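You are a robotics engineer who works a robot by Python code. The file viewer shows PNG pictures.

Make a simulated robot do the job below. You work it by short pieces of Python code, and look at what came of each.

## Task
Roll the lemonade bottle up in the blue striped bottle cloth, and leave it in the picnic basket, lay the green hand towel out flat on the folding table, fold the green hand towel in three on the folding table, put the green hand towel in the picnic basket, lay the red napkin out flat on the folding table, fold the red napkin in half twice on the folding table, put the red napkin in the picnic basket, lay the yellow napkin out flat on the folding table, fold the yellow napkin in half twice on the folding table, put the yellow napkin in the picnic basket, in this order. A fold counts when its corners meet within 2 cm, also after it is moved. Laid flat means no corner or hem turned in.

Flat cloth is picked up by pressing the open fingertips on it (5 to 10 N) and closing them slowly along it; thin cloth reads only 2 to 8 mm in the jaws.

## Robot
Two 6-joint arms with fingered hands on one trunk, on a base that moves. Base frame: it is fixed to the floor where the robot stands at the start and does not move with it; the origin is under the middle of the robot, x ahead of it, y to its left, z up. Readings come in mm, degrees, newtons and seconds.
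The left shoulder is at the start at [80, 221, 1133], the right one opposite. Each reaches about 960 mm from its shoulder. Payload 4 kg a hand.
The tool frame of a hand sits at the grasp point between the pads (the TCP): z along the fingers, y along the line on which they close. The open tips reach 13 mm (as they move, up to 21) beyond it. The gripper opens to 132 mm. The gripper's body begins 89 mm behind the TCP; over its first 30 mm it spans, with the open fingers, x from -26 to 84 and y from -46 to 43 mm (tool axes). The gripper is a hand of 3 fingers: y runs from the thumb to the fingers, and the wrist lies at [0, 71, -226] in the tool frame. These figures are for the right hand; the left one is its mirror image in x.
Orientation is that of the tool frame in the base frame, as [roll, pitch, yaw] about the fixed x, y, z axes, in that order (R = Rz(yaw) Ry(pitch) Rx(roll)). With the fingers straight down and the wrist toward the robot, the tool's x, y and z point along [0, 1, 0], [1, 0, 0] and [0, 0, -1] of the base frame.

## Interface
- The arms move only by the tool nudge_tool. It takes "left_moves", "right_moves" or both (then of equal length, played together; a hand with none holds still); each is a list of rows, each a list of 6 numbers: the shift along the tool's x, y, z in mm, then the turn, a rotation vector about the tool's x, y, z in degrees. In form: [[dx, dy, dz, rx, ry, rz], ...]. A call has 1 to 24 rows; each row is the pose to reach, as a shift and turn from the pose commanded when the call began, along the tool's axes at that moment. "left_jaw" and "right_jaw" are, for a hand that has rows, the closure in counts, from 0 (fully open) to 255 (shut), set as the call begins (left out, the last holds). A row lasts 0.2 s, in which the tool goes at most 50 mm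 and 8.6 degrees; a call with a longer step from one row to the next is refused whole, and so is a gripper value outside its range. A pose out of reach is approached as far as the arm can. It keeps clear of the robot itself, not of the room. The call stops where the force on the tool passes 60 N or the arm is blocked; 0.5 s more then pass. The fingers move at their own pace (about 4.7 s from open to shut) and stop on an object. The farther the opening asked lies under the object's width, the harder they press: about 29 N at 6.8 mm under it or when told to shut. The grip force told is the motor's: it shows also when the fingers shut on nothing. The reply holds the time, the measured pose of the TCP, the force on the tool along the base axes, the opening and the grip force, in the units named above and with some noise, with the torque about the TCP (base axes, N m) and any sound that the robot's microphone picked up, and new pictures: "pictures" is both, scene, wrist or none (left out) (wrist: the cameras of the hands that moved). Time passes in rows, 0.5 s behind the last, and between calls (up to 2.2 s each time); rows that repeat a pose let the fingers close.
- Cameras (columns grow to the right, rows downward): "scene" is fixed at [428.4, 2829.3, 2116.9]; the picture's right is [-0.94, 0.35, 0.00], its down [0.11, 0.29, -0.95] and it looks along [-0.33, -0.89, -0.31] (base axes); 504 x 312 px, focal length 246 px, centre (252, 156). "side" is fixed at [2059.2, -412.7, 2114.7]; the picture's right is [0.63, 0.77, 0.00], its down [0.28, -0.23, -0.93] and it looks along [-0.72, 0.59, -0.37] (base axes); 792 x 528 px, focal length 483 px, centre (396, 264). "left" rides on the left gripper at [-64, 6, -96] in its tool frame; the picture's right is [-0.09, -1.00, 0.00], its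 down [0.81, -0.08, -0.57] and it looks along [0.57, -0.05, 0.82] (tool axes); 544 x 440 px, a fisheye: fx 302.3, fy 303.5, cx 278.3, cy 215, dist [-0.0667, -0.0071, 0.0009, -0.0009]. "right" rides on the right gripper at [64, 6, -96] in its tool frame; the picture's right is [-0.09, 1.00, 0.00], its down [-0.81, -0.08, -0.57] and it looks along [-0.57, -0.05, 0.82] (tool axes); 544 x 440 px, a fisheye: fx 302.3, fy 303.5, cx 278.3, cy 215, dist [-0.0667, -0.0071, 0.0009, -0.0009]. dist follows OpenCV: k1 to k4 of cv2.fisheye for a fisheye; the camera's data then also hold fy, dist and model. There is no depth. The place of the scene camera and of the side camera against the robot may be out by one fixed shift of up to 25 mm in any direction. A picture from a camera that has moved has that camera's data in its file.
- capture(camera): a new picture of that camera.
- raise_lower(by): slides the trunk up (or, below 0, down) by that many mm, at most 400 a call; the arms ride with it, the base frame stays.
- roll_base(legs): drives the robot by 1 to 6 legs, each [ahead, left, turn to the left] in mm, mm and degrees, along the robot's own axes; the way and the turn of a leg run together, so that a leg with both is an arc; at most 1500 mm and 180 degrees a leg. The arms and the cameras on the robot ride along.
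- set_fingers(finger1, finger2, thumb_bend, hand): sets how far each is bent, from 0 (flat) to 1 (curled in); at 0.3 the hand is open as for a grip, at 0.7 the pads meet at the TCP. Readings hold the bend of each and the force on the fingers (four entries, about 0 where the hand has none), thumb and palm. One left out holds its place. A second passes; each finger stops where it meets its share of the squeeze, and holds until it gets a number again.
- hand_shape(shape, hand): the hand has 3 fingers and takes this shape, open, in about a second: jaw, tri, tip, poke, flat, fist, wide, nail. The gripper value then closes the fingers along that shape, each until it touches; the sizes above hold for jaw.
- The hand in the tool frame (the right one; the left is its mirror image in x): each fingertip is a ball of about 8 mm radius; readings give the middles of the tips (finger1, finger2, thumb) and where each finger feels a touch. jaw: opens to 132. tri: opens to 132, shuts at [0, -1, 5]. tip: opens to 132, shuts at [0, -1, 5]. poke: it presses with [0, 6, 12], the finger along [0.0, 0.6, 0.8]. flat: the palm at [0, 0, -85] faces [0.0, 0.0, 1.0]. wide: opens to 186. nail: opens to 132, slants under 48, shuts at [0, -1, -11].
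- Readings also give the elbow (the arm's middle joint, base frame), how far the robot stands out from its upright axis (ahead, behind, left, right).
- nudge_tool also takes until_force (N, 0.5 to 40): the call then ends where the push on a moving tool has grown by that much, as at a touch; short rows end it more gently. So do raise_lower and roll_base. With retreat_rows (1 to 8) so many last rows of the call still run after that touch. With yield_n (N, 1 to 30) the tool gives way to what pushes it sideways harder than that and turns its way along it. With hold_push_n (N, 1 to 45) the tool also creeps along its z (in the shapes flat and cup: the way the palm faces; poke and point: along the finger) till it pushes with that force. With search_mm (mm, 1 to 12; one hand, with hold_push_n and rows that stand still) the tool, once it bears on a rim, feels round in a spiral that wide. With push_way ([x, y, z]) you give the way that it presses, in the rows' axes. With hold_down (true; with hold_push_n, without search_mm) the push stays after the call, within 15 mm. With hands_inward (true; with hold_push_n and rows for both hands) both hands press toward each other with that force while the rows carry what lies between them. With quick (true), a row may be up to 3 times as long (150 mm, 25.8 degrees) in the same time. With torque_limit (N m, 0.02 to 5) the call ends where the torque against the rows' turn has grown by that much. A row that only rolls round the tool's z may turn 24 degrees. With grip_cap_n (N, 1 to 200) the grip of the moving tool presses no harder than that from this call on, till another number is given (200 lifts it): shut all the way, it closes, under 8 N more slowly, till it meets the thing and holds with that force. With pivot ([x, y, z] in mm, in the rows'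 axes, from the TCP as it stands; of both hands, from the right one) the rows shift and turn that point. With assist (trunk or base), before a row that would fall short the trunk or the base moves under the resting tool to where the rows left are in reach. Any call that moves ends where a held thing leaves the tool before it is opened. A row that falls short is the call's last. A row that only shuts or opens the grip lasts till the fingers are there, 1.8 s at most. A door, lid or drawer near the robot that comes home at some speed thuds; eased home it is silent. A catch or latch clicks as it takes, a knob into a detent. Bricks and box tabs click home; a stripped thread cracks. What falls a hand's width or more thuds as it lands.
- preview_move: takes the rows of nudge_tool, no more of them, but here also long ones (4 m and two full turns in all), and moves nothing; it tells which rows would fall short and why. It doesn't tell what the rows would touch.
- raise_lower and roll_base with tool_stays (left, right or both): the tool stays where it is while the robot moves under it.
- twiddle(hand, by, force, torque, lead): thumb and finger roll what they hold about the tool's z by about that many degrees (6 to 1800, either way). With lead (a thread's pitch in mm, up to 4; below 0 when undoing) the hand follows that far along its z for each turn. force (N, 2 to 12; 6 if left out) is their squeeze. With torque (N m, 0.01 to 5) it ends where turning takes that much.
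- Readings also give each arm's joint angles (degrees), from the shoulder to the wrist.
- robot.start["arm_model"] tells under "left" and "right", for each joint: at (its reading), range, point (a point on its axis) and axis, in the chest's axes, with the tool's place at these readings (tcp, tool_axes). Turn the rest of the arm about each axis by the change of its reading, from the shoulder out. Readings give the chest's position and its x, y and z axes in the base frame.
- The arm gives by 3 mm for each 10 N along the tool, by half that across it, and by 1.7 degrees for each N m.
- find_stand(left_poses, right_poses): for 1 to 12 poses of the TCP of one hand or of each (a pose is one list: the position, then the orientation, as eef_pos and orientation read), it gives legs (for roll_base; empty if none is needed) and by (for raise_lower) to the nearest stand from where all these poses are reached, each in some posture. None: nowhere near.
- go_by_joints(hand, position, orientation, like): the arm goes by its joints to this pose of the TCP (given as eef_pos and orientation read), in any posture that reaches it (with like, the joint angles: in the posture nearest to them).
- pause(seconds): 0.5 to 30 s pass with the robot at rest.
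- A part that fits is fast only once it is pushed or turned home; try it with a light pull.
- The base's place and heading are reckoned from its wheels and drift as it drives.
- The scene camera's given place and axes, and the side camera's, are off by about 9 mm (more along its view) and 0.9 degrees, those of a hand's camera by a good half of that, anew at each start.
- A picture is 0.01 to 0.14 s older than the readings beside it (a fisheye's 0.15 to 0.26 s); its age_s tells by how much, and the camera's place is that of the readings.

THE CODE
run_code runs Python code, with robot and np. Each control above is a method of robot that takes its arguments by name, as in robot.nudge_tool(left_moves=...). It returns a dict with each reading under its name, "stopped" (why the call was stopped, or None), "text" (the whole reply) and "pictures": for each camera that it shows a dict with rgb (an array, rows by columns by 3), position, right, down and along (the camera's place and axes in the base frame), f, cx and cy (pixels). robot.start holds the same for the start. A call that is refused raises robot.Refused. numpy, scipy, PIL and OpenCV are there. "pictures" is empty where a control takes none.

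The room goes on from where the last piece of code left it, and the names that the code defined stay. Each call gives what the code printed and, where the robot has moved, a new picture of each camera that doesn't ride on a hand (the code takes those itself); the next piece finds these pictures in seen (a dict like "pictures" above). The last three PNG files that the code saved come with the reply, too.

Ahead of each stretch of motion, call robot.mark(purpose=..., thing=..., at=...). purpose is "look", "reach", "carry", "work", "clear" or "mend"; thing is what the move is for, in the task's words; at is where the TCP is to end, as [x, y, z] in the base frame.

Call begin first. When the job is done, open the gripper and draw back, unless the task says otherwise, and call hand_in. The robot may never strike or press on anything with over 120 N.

Request:
begin()

```text
The code runs in /workdir/runs/start0.
clock: 0.0
left_eef_pos: [338.7, 20.0, 309.2]
left_orientation: [-179.9, -0.1, 90.0]
left_contact_force: [0.0, 0.0, 0.0]
left_moment: [0.0, 0.0, 0.0]
left_opening: 131.9
left_gripper_force: 0.1
left_shape: jaw
left_bend: [0.3, 0.3, 0.3]
left_finger forces: [0.1, 0.0, 0.1, 0.0, 0.0, 0.0]
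left_fingertips: [[-12.4, 73.9, 5.4], [12.2, 74.3, 5.0], [0.1, -75.3, 4.3]]
left_joint angles: [-31.4, 17.8, 0.0, 31.5, 19.6, -85.3, 23.4]
left_elbow: [209.0, 142.0, 787.0]
right_eef_pos: [341.1, -237.8, 276.1]
right_orientation: [180.0, 0.0, 90.0]
right_contact_force: [0.0, 0.0, 0.0]
right_moment: [0.0, 0.0, 0.0]
right_opening: 131.9
right_gripper_force: 0.1
right_shape: jaw
right_bend: [0.3, 0.3, 0.3]
right_finger forces: [0.1, 0.0, 0.0, 0.0, 0.0, 0.0]
right_fingertips: [[12.1, 73.3, 4.8], [-11.6, 73.9, 5.1], [0.8, -74.4, 4.4]]
right_joint angles: [2.9, 13.1, 0.0, 30.6, -1.9, -83.5, -2.0]
right_elbow: [202.0, -227.0, 776.0]
trunk travel left (down, up): [-385.0, 455.0]
robot x, y, heading: [-2.3, 0.7, -0.2]
stands out: [470.0, 290.0, 320.0, 300.0]
chest position: [2.2, -0.6, 1132.6]
chest axes: [[1.0, 0.0, -0.002], [0.0, 1.0, 0.0006], [0.002, -0.0006, 1.0]]
at 0 s; pictures: scene, side
```

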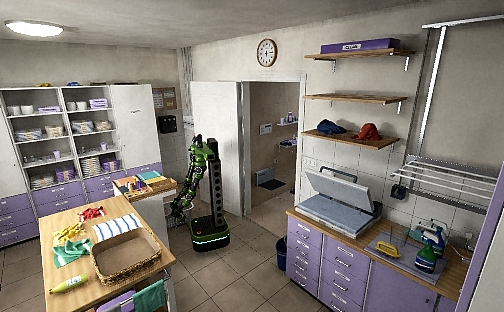

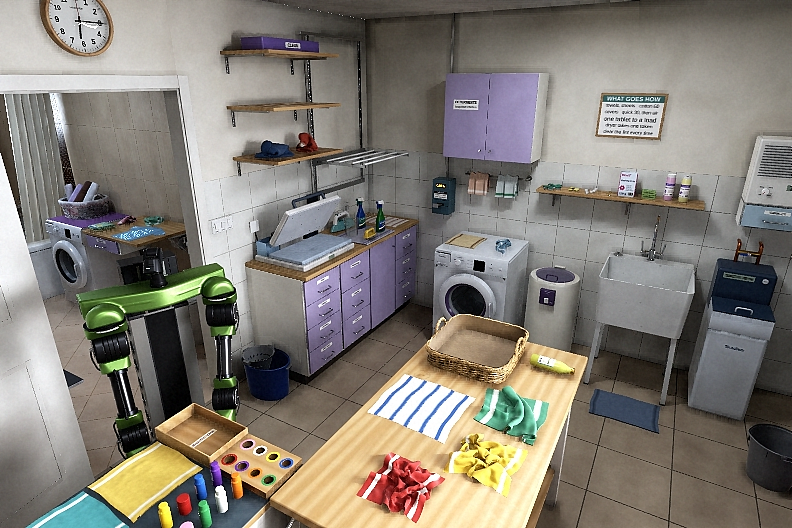

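```python
import numpy as np, cv2, json
from PIL import Image
print(robot.start.keys())
for k,v in robot.start.items():
    if k not in('pictures','text'): print(k, v)
for c,p in robot.start['pictures'].items():
    print(c,{k:v for k,v in p.items() if k!='rgb'})
def save(img,name,scale=1,crop=None):
    im=Image.fromarray(img)
    if crop: im=im.crop(crop)
    if scale!=1: im=im.resize((int(im.width*scale),int(im.height*scale)),Image.LANCZOS)
    im.save(name)
P=robot.start['pictures']
save(P['side']['rgb'],'side_c.png',3.5,(250,290,620,528))
save(P['scene']['rgb'],'scene_c.png',5,(20,150,260,312))
```

```text
dict_keys(['stopped', 'text', 'clock', 'left_eef_pos', 'left_orientation', 'left_contact_force', 'left_moment', 'left_opening', 'left_gripper_force', 'left_shape', 'left_bend', 'left_finger forces', 'left_fingertips', 'left_joint angles', 'left_elbow', 'right_eef_pos', 'right_orientation', 'right_contact_force', 'right_moment', 'right_opening', 'right_gripper_force', 'right_shape', 'right_bend', 'right_finger forces', 'right_fingertips', 'right_joint angles', 'right_elbow', 'trunk travel left (down, up)', 'robot x, y, heading', 'stands out', 'chest position', 'chest axes', 'pictures', 'arm_model'])
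stopped None
clock 0.0
left_eef_pos [338.7, 20.0, 309.2]
left_orientation [-179.9, -0.1, 90.0]
left_contact_force [0.0, 0.0, 0.0]
left_moment [0.0, 0.0, 0.0]
left_opening 131.9
left_gripper_force 0.1
left_shape jaw
left_bend [0.3, 0.3, 0.3]
left_finger forces [0.1, 0.0, 0.1, 0.0, 0.0, 0.0]
left_fingertips [[-12.4, 73.9, 5.4], [12.2, 74.3, 5.0], [0.1, -75.3, 4.3]]
left_joint angles [-31.4, 17.8, 0.0, 31.5, 19.6, -85.3, 23.4]
left_elbow [209.0, 142.0, 787.0]
right_eef_pos [341.1, -237.8, 276.1]
right_orientation [180.0, 0.0, 90.0]
right_contact_force [0.0, 0.0, 0.0]
right_moment [0.0, 0.0, 0.0]
right_opening 131.9
right_gripper_force 0.1
right_shape jaw
right_bend [0.3, 0.3, 0.3]
right_finger forces [0.1, 0.0, 0.0, 0.0, 0.0, 0.0]
right_fingertips [[12.1, 73.3, 4.8], [-11.6, 73.9, 5.1], [0.8, -74.4, 4.4]]
right_joint angles [2.9, 13.1, 0.0, 30.6, -1.9, -83.5, -2.0]
right_elbow [202.0, -227.0, 776.0]
trunk travel left (down, up) [-385.0, 455.0]
robot x, y, heading [-2.3, 0.7, -0.2]
stands out [470.0, 290.0, 320.0, 300.0]
chest position [2.2, -0.6, 1132.6]
chest axes [[1.0, 0.0, -0.002], [0.0, 1.0, 0.0006], [0.002, -0.0006, 1.0]]
arm_model {'left': {'at': [-31.4, 17.79, 0.0, 31.53, 19.63, -85.26, 23.42], 'range': [[-107.0, 107.0], [-66.0, 124.0], [0.0, 0.0], [2.0, 147.0], [-164.0, 164.0], [-115.0, 115.0], [-172.0, 172.0]], 'point': [[77.6, 221.5, 103.8], [77.8, 221.5, 0.2], [107.3, 203.5, -106.9], [207.1, 142.7, -345.0], [257.0, 112.3, -445.0], [407.9, 20.3, -596.2], [362.9, 20.3, -649.9]], 'axis': [[-0.002, 0.0006, 1.0], [-0.5211, -0.8535, -0.0005], [0.0, 0.0, 0.0], [-0.5211, -0.8535, -0.0005], [-0.6486, 0.3956, 0.6503], [-0.3044, -0.9179, 0.2547], [0.6416, 0.0, 0.767]], 'slides': [False, False, False, False, False, False, False], 'tcp': [337.5, 20.4, -821.9], 'tool_axes': [[-0.0005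, 1.0, 0.0004], [1.0, 0.0005, 0.0016], [0.0016, 0.0004, -1.0]]}, 'right': {'at': [2.91, 13.15, 0.0, 30.56, -1.87, -83.54, -2.03], 'range': [[-107.0, 107.0], [-66.0, 124.0], [0.0, 0.0], [2.0, 147.0], [-164.0, 164.0], [-115.0, 115.0], [-172.0, 172.0]], 'point': [[77.6, -220.1, 104.0], [77.8, -220.2, 0.4], [103.5, -221.5, -109.1], [200.6, -226.6, -355.9], [248.9, -229.1, -461.1], [409.7, -237.3, -628.9], [365.0, -237.4, -682.7]], 'axis': [[0.002, -0.0006, -1.0], [-0.0507, -0.9987, 0.0005], [0.0, 0.0, 0.0], [-0.0507, -0.9987, 0.0005], [0.6915, -0.0355, -0.7215], [-0.0271, -0.9994, 0.0231], [-0.6395, -0.0004, -0.7688]], 'slides': [False, False, False, False, False, False, False], 'tcp': [340.0, -237.5, -854.8], 'tool_axes': [[0.0, 1.0, -0.0005], [1.0, 0.0, 0.0042], [0.0042, -0.0005, -1.0]]}}
scene {'position': array([ 428.4, 2829.3, 2116.9]), 'right': array([-0.9368,  0.3498,  0.    ]), 'down': array([ 0.1085,  0.2907, -0.9506]), 'along': array([-0.3325, -0.8906, -0.3103]), 'f': 245.5, 'cx': 252.0, 'cy': 156.0, 'age_s': 0.112}
right {'position': array([ 346.8, -174. ,  372.4]), 'right': array([ 9.958e-01, -9.170e-02, -6.000e-04]), 'down': array([-0.0747, -0.8151,  0.5744]), 'along': array([-0.0531, -0.5719, -0.8186]), 'f': 302.3, 'cx': 278.3, 'cy': 215.0, 'fy': 303.5, 'dist': array([-0.0667, -0.0071,  0.0009, -0.0009]), 'model': 'fisheye', 'age_s': 0.223}
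left {'position': array([344.1, -43.8, 404.8]), 'right': array([-0.9955, -0.0941,  0.0031]), 'down': array([-0.0751,  0.8134,  0.5767]), 'along': array([-0.0569,  0.574 , -0.8169]), 'f': 302.3, 'cx': 278.3, 'cy': 215.0, 'fy': 303.5, 'dist': array([-0.0667, -0.0071,  0.0009, -0.0009]), 'model': 'fisheye', 'age_s': 0.206}
side {'position': array([2059.2, -412.7, 2114.7]), 'right': array([0.6344, 0.773 , 0.    ]), 'down': array([ 0.284 , -0.2331, -0.9301]), 'along': array([-0.7189,  0.59  , -0.3674]), 'f': 483.2, 'cx': 396.0, 'cy': 264.0, 'age_s': 0.115}
at 0 s; pictures: side_c.png, scene_c.png
```

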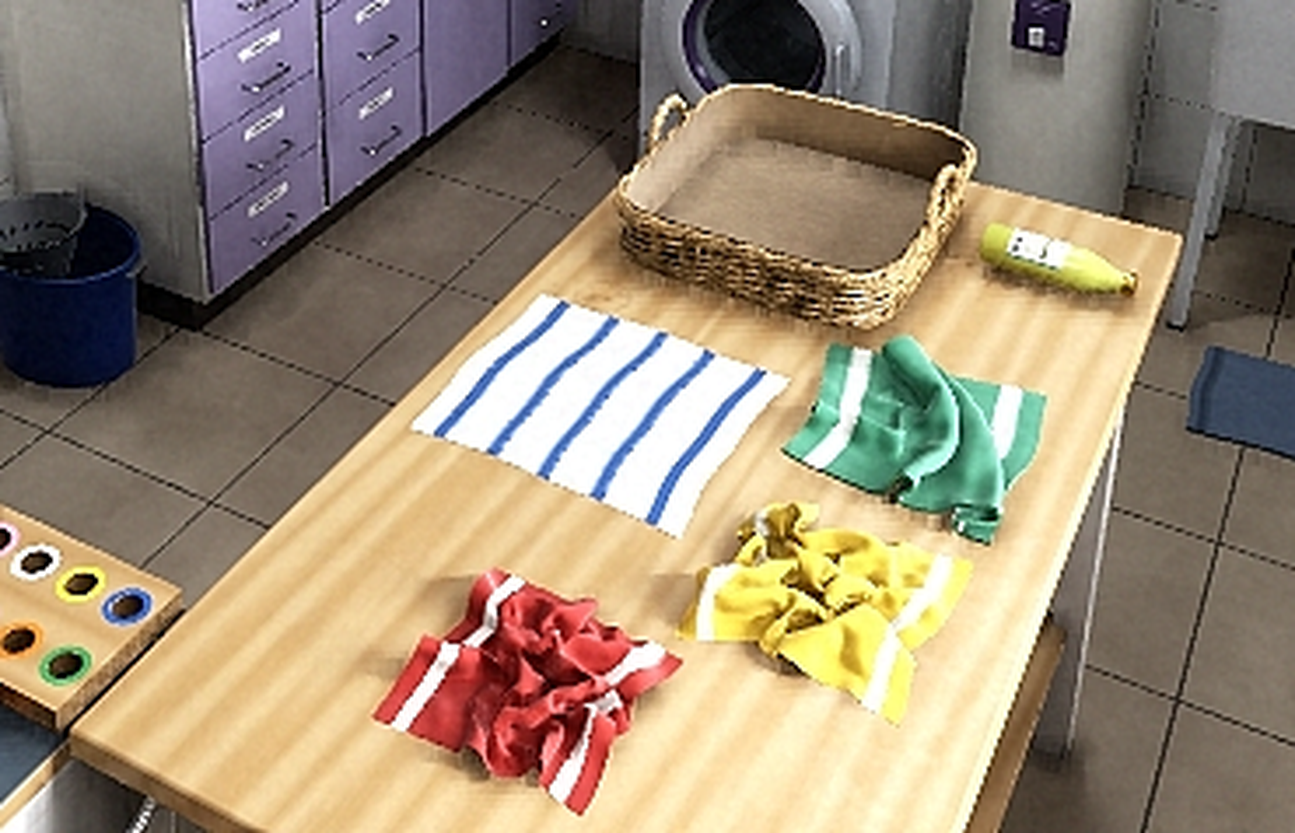

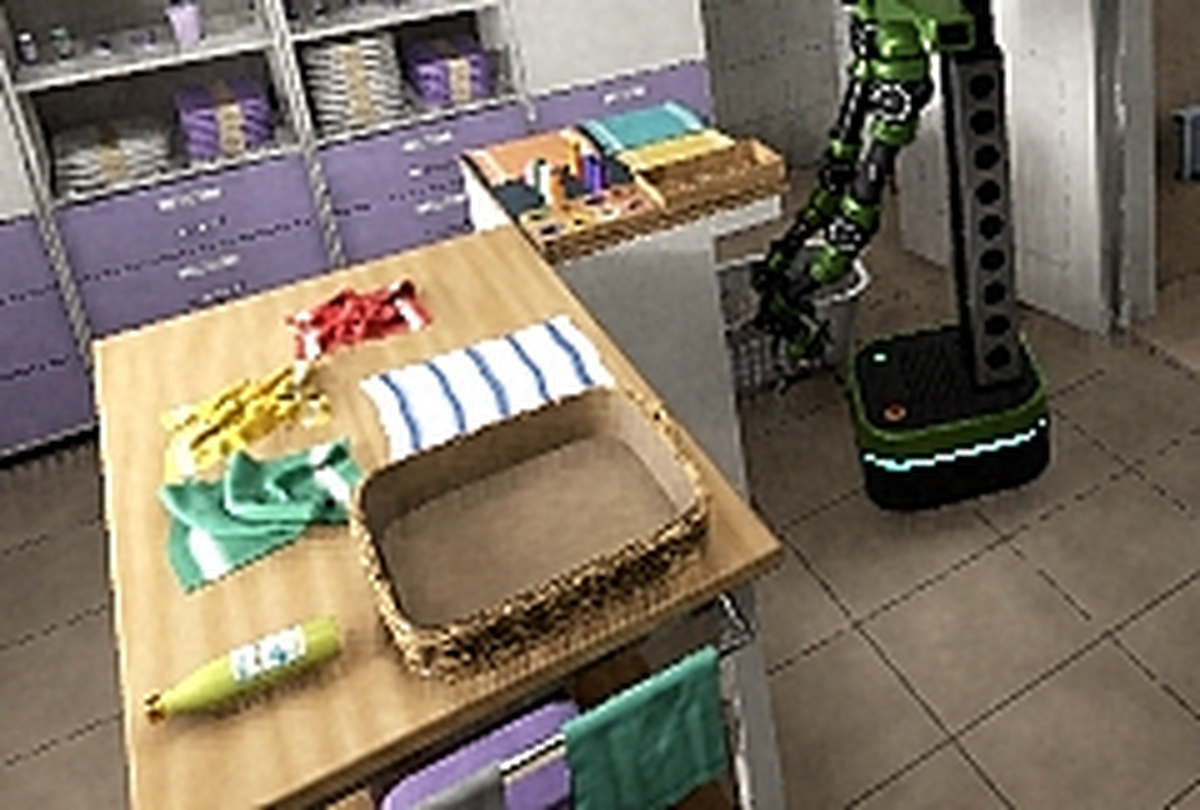

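```python
from scipy.spatial.transform import Rotation as Rot
def ray(p,u,v):
    if p.get('model')=='fisheye':
        K=np.array([[p['f'],0,p['cx']],[0,p['fy'],p['cy']],[0,0,1.]])
        xd=(u-p['cx'])/p['f']; yd=(v-p['cy'])/p['fy']
        td=np.hypot(xd,yd); k=np.array(p['dist']); t=td
        for _ in range(20):
            t=t-(t*(1+k[0]*t**2+k[1]*t**4+k[2]*t**6+k[3]*t**8)-td)/(1+3*k[0]*t**2+5*k[1]*t**4+7*k[2]*t**6+9*k[3]*t**8)
        s=np.sin(t)/max(td,1e-9)
        d=xd*s*np.array(p['right'])+yd*s*np.array(p['down'])+np.cos(t)*np.array(p['along'])
    else:
        d=(u-p['cx'])/p['f']*np.array(p['right'])+(v-p['cy'])/p['f']*np.array(p['down'])+np.array(p['along'])
    return np.array(p['position'],float), d/np.linalg.norm(d)
def proj(p,X):
    X=np.asarray(X,float); d=X-np.array(p['position'])
    x=d@np.array(p['right']); y=d@np.array(p['down']); z=d@np.array(p['along'])
    if p.get('model')=='fisheye':
        r=np.hypot(x,y); t=np.arctan2(r,z); k=p['dist']
        td=t*(1+k[0]*t**2+k[1]*t**4+k[2]*t**6+k[3]*t**8)
        s=td/np.maximum(r,1e-9)
        return np.stack([p['cx']+p['f']*x*s,p['cy']+p['fy']*y*s],-1)
    return np.stack([p['cx']+p['f']*x/z,p['cy']+p['f']*y/z],-1)
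def onz(p,u,v,z):
    o,d=ray(p,u,v); return o+d*(z-o[2])/d[2]
def tri(rs):
    A=np.zeros((3,3));b=np.zeros(3)
    for o,d in rs:
        M=np.eye(3)-np.outer(d,d);A+=M;b+=M@o
    X=np.linalg.solve(A,b)
    return X,[float(np.linalg.norm(np.cross(X-o,d))) for o,d in rs]
np.set_printoptions(precision=1,suppress=True)
S=lambda x,y:(x/3.5+250-0.5,y/3.5+290-0.5)
C=lambda x,y:(x/5+20-0.5,y/5+150-0.5)
pairs={'tcorner':((73,738),(517,226)),'bluec1':((412,428),(568,315)),'bluec2':((682,538),(361,382)),'cap':((1133,282),(152,707)),'bbase':((988,243),(335,635)),
'green_c':((1046,395),(187,590)),'green_c2':((783,452),(347,440)),'red':((374,716),(415,283))}
for k,(a,b) in pairs.items():
    print(k,tri([ray(P['side'],*S(*a)),ray(P['scene'],*C(*b))]))
```

```text
tcorner (array([915.5,   8.5, 854.1]), [1.4274174190018944, 1.4274174190020164])
bluec1 (array([775.1, 490.6, 868.8]), [3.0013569627977525, 3.001356962798203])
bluec2 (array([1095.6,  603.4,  868.4]), [1.1307041247941374, 1.1307041247942207])
cap (array([1157.4, 1337.8,  898.1]), [0.4625425687052364, 0.4625425687054035])
bbase (array([ 983. , 1278.8,  892.7]), [0.6752488037307013, 0.675248803730291])
green_c (array([1201.7, 1090.8,  872.5]), [0.23647013430461852, 0.23647013430493788])
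green_c2 (array([1076. ,  783.1,  870.3]), [2.0153421130747042, 2.0153421130741367])
red (array([1075.9,  230. ,  861.6]), [0.09799510011054284, 0.09799510011053673])
at 0 s; pictures: none, as the robot has not moved
```

```python
def topview(p,z,x0,x1,y0,y1,s=1.0,grid=100,interp=cv2.INTER_CUBIC):
    # image: up=+x, left=+y
    xs=np.arange(x1,x0,-1/s); ys=np.arange(y1,y0,-1/s)
    X,Y=np.meshgrid(xs,ys,indexing='ij')
    pts=np.stack([X,Y,np.full_like(X,z)],-1)
    uv=proj(p,pts).astype(np.float32)
    im=cv2.remap(p['rgb'],uv[...,0],uv[...,1],interp)
    im=np.ascontiguousarray(im)
    if grid:
        ov=im.copy()
        for x in range(int(np.ceil(x0/grid))*grid,int(x1)+1,grid):
            r=int(round((x1-x)*s)); cv2.line(ov,(0,r),(im.shape[1],r),(0,0,0),1); cv2.putText(im,str(x),(2,r-2),0,0.45,(255,0,255),1);cv2.putText(ov,str(x),(2,r-2),0,0.45,(255,0,255),1)
        for y in range(int(np.ceil(y0/grid))*grid,int(y1)+1,grid):
            c=int(round((y1-y)*s)); cv2.line(ov,(c,0),(c,im.shape[0]),(0,0,0),1); cv2.putText(im,str(y),(c+2,12),0,0.45,(255,0,255),1);cv2.putText(ov,str(y),(c+2,12),0,0.45,(255,0,255),1)
        im=cv2.addWeighted(im,0.7,ov,0.3,0)
    return im
save(topview(P['side'],866,300,1800,-300,1700,0.65),'t1.png')
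save(topview(P['scene'],866,300,1800,-300,1700,0.65),'t2.png')
save(P['scene']['rgb'],'s.png',3)
```

```text
at 0 s; pictures: t1.png, t2.png, s.png
```

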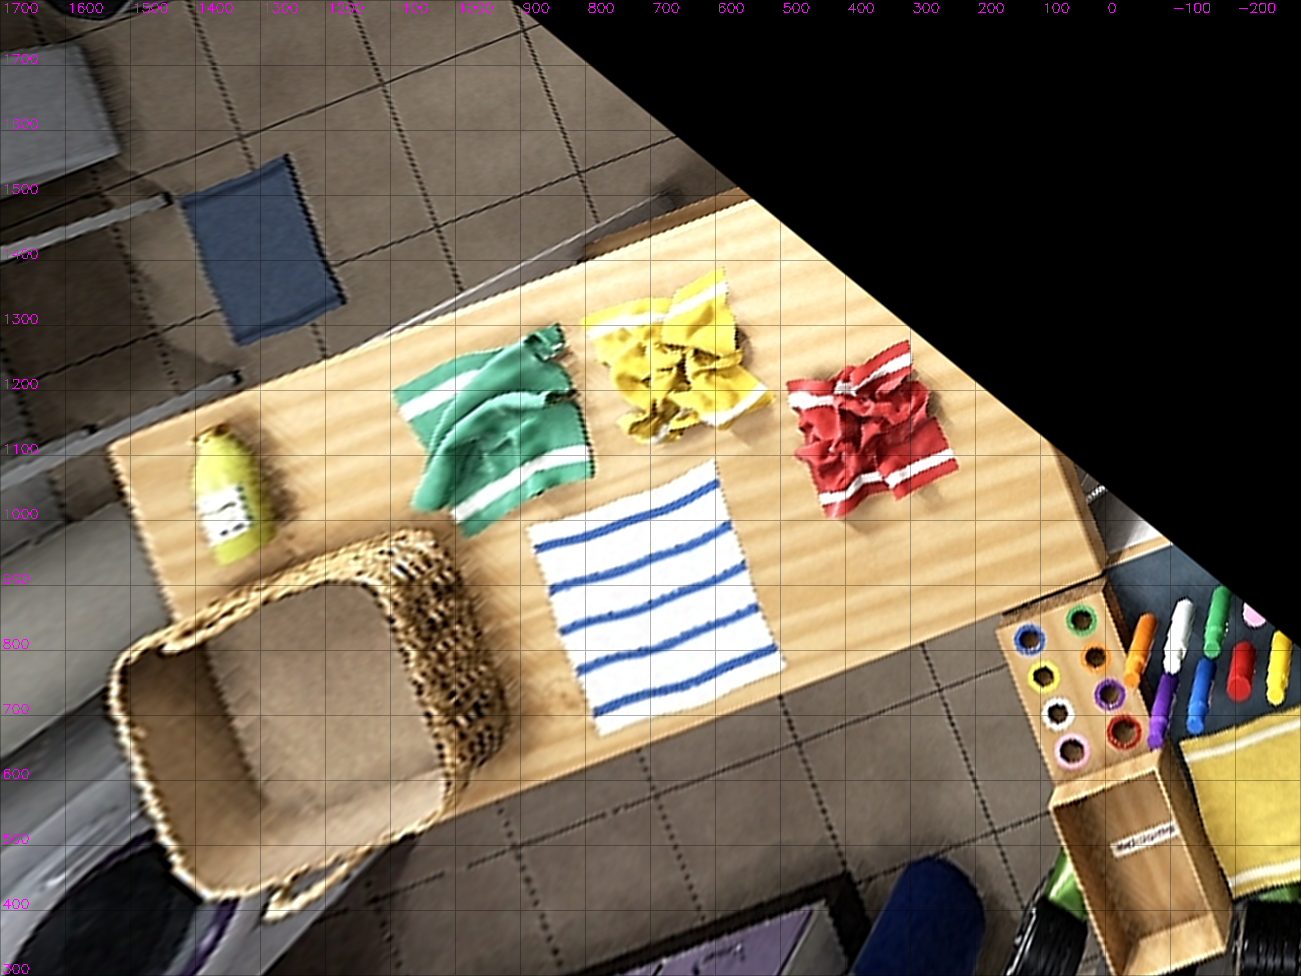

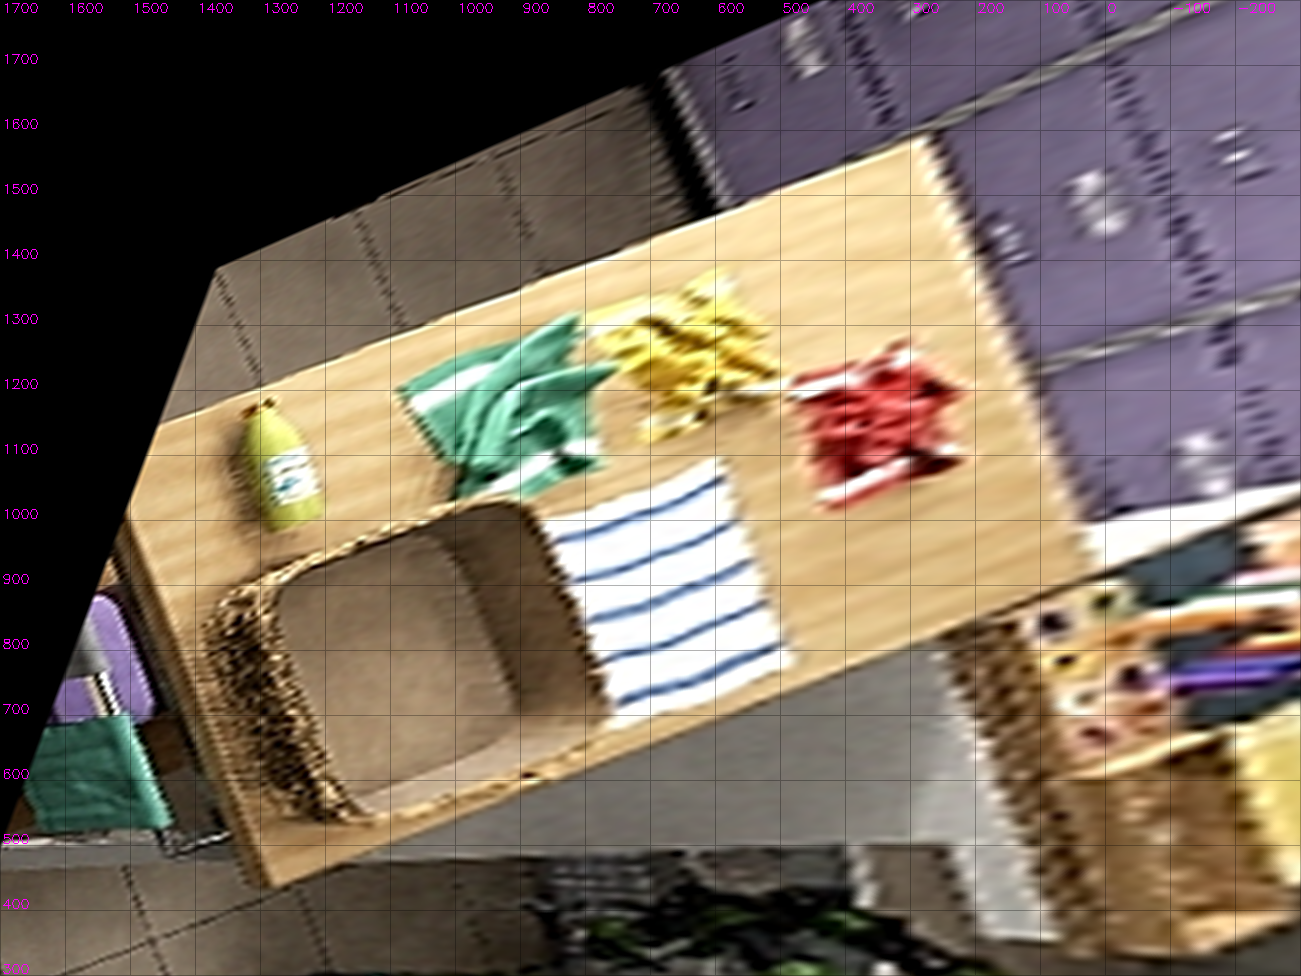

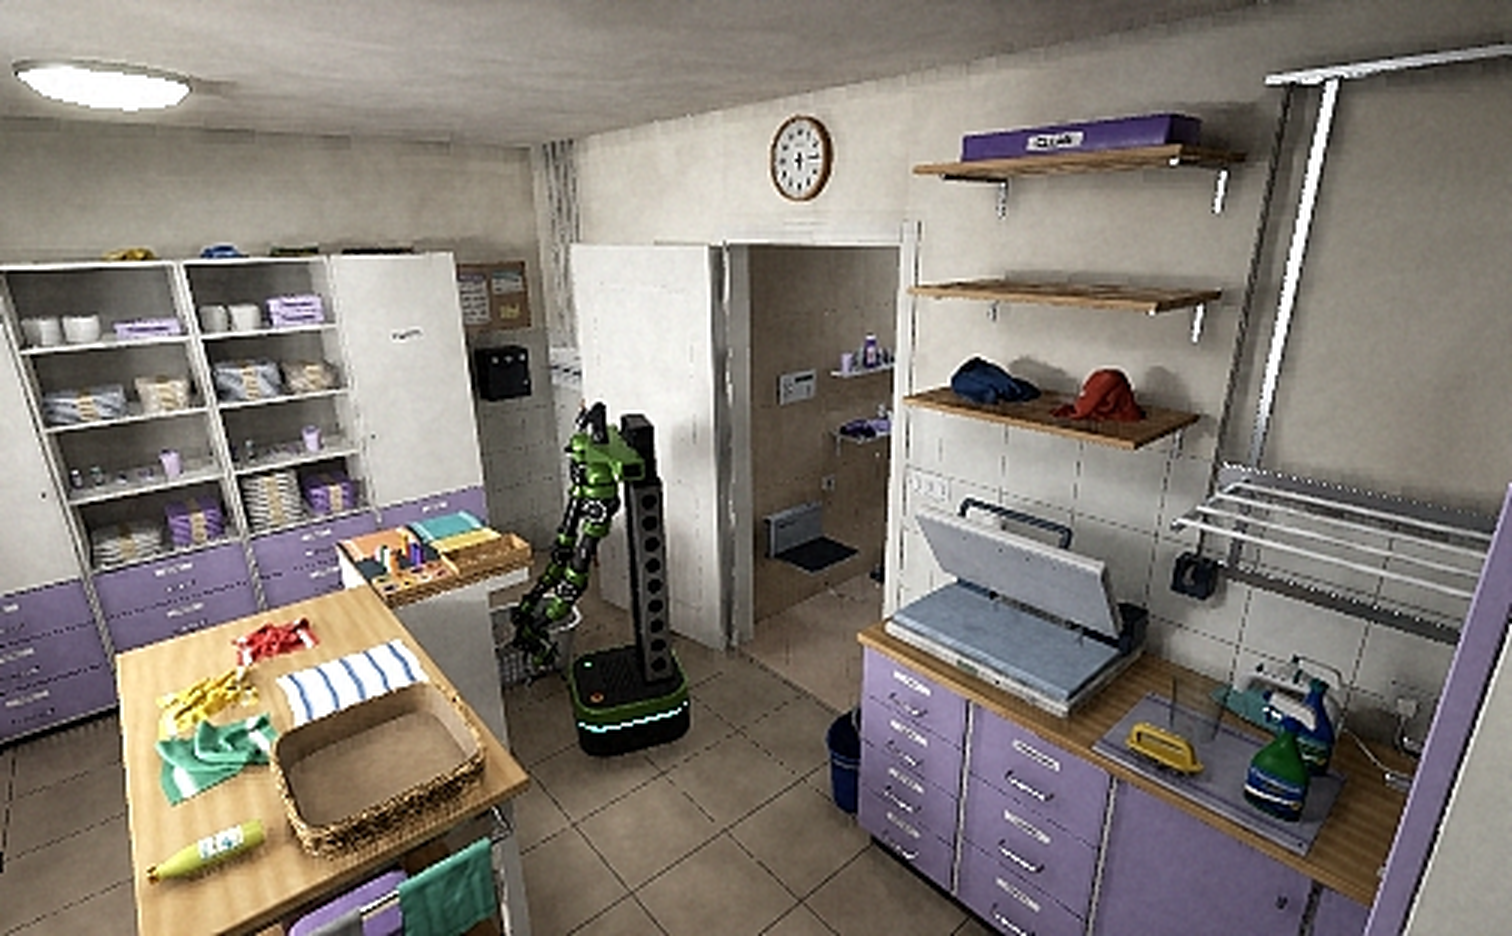

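```python
save(P['side']['rgb'],'a.png',4,(0,240,330,528))
save(P['scene']['rgb'],'b.png',8,(100,120,260,270))
save(np.hstack([P['left']['rgb'],P['right']['rgb']]),'c.png',1.4)
```

```text
at 0 s; pictures: a.png, b.png, c.png
```

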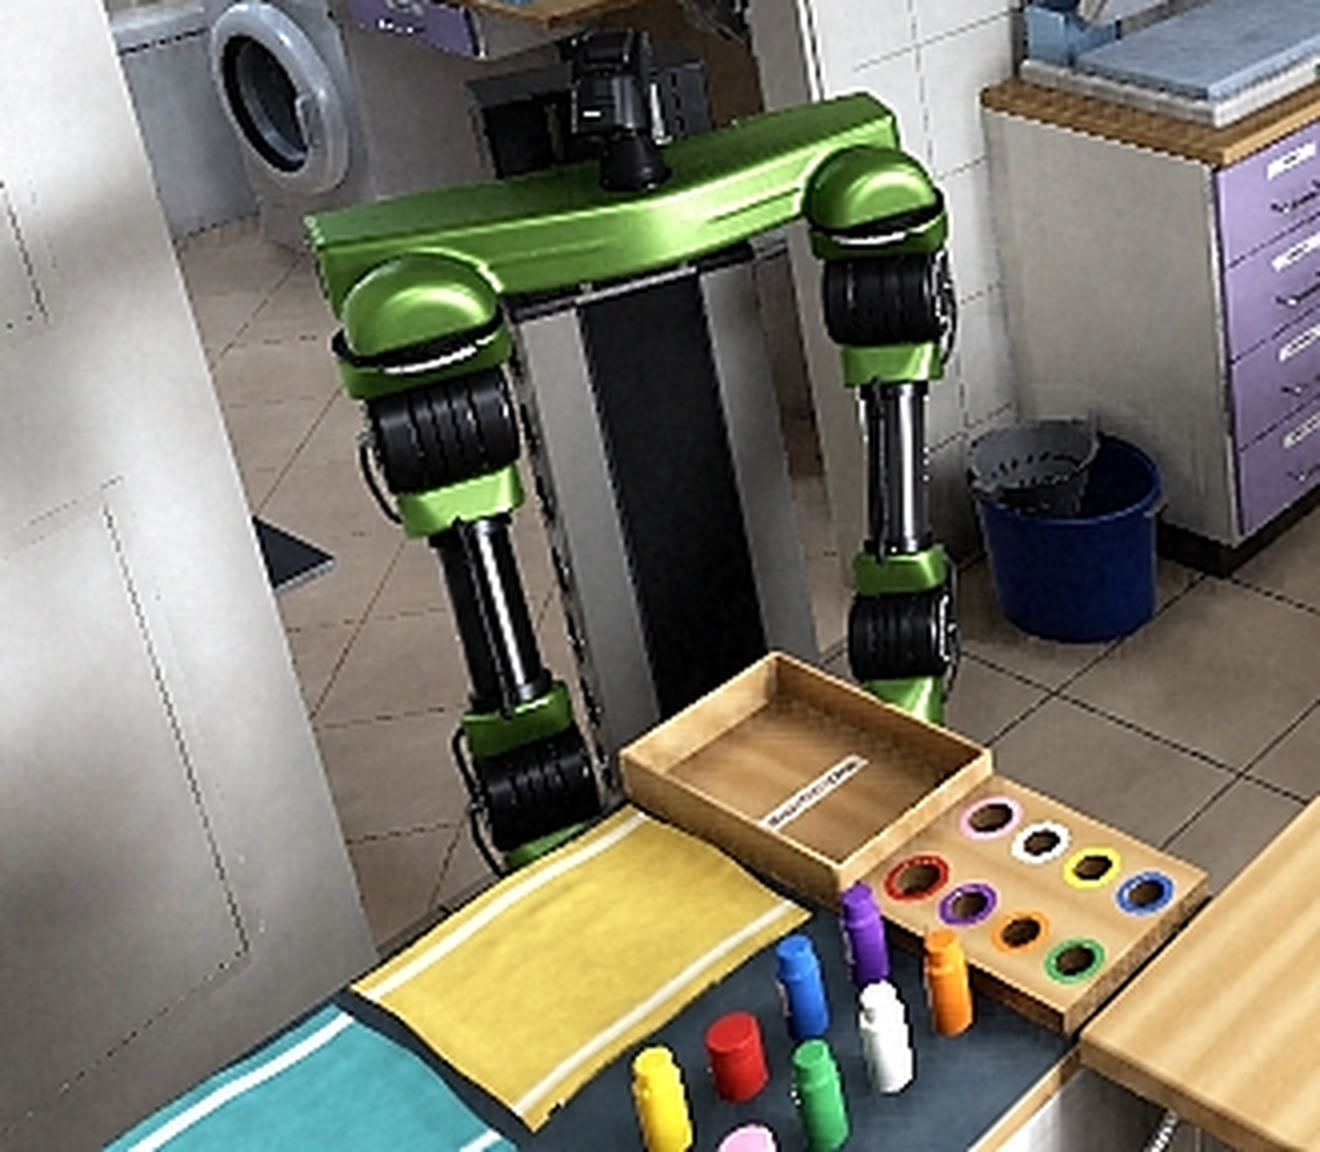

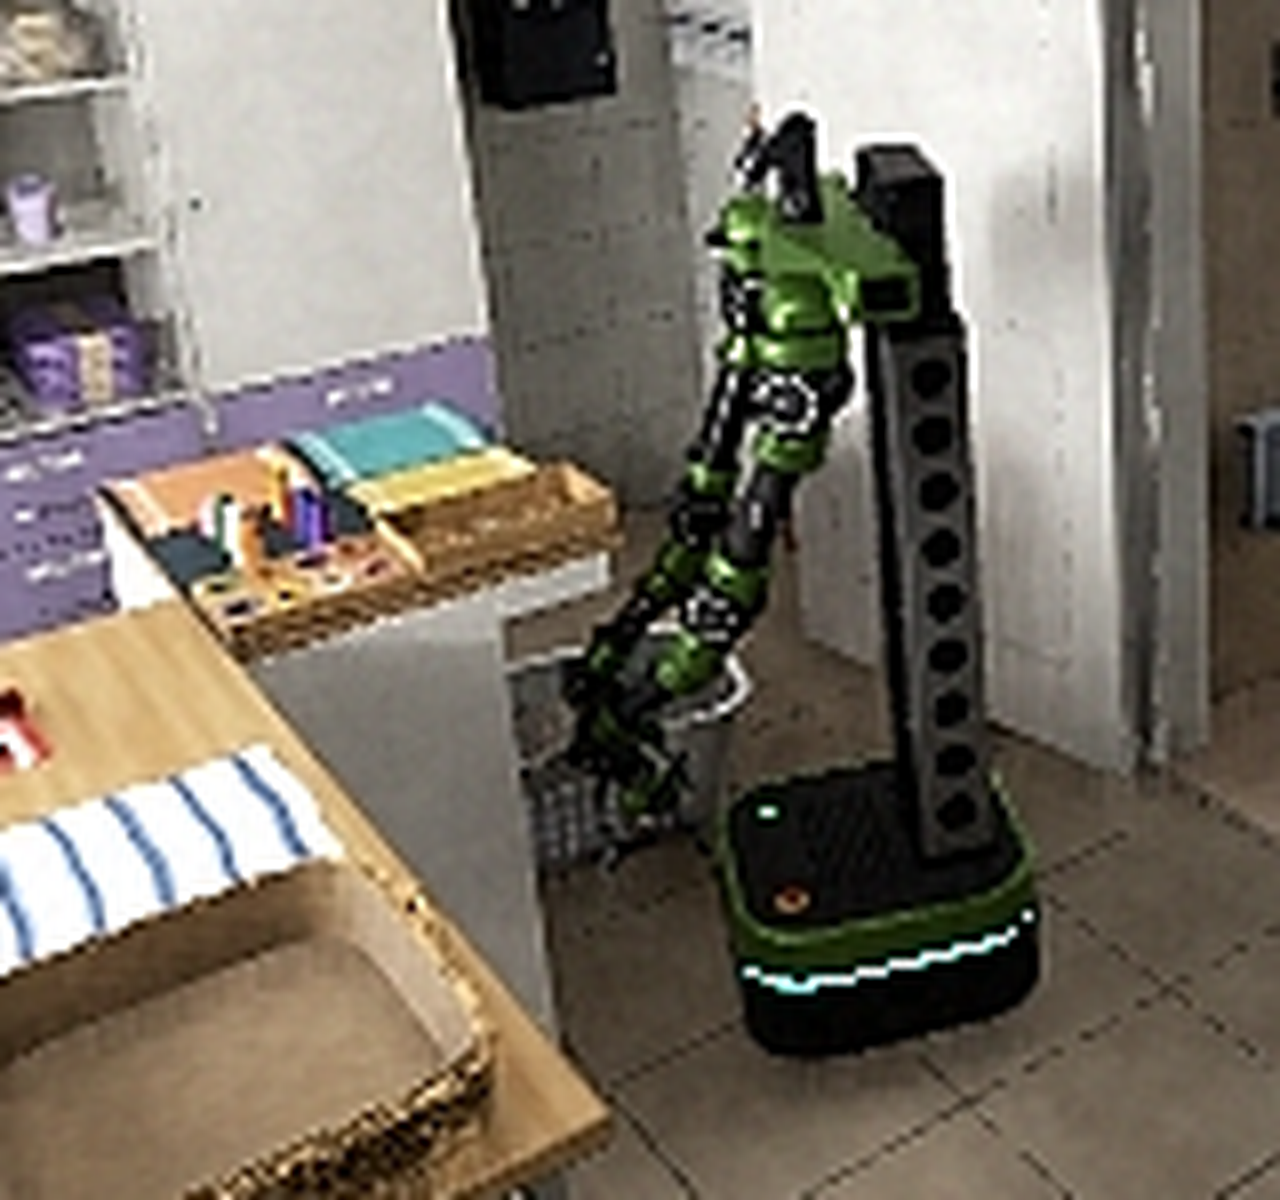

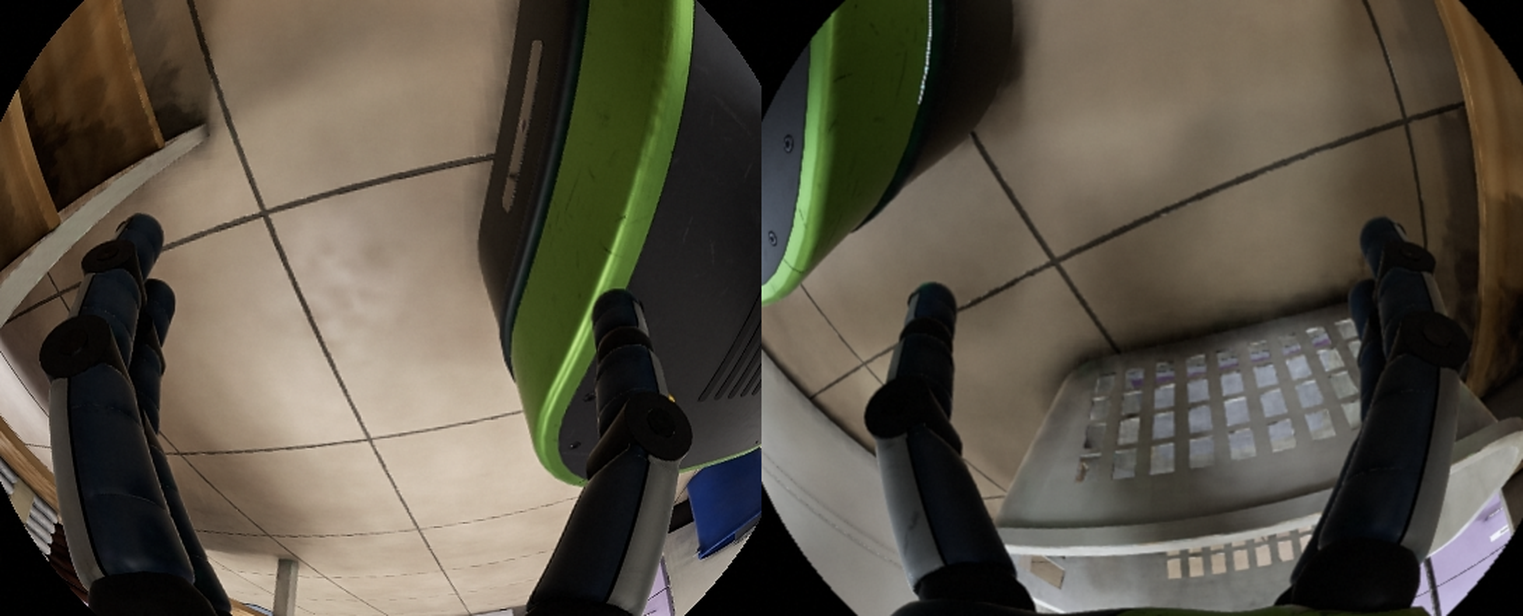

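```python
A=lambda x,y:(x/4-0.5,y/4+240-0.5)
B=lambda x,y:(x/8+100-0.5,y/8+120-0.5)
for k,(a,b) in {'boxNL':((779,654),(615,495)),'boxNR':((622,752),(568,462)),'rackFL':((1208,878),(232,635)),'teal':((345,1005),(490,447))}.items():
    print(k,tri([ray(P['side'],*A(*a)),ray(P['scene'],*B(*b))]))
for nm,p in {'side panel foot':(562,1050),'base corner':(790,1050),'door foot':(1130,770),'door foot2':(800,640)}.items():
    print(nm,onz(P['scene'],*B(*p),0))
print('bucket',onz(P['side'],*A(1075,610),0),'cab',onz(P['side'],*A(1230,575),0), onz(P['side'],*A(1230,160),900))
print(onz(P['scene'],863/3,637/3,900), onz(P['scene'],1300/3,880/3,900))
save(topview(P['scene'],0,-1500,1500,-1200,2000,0.4,200),'t1.png')
save(topview(P['side'],0,-1500,1500,-1200,2000,0.4,200),'t2.png')
```

```text
boxNL (array([334.4, -31.8, 905.8]), [4.461419808329342, 4.461419808329373])
boxNR (array([ 392.5, -190.7,  907. ]), [2.3368160822738777, 2.336816082273954])
rackFL (array([840.4, 165.6, 869.3]), [1.9374016301139394, 1.9374016301139096])
teal (array([ 507. , -436.9,  856.5]), [1.291930119037185, 1.291930119037017])
side panel foot [501.   29.6   0. ]
base corner [161.1 156.6   0. ]
door foot [-600.1 -437.5    0. ]
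door foot2 [  -71.  -1211.8     0. ]
bucket [-736.3  703.2    0. ] cab [-653.2  969.2    0. ] [-468.6  933.2  900. ]
[-593.4 1049.   900. ] [-964.3 2150.7  900. ]
at 0 s; pictures: t1.png, t2.png
```

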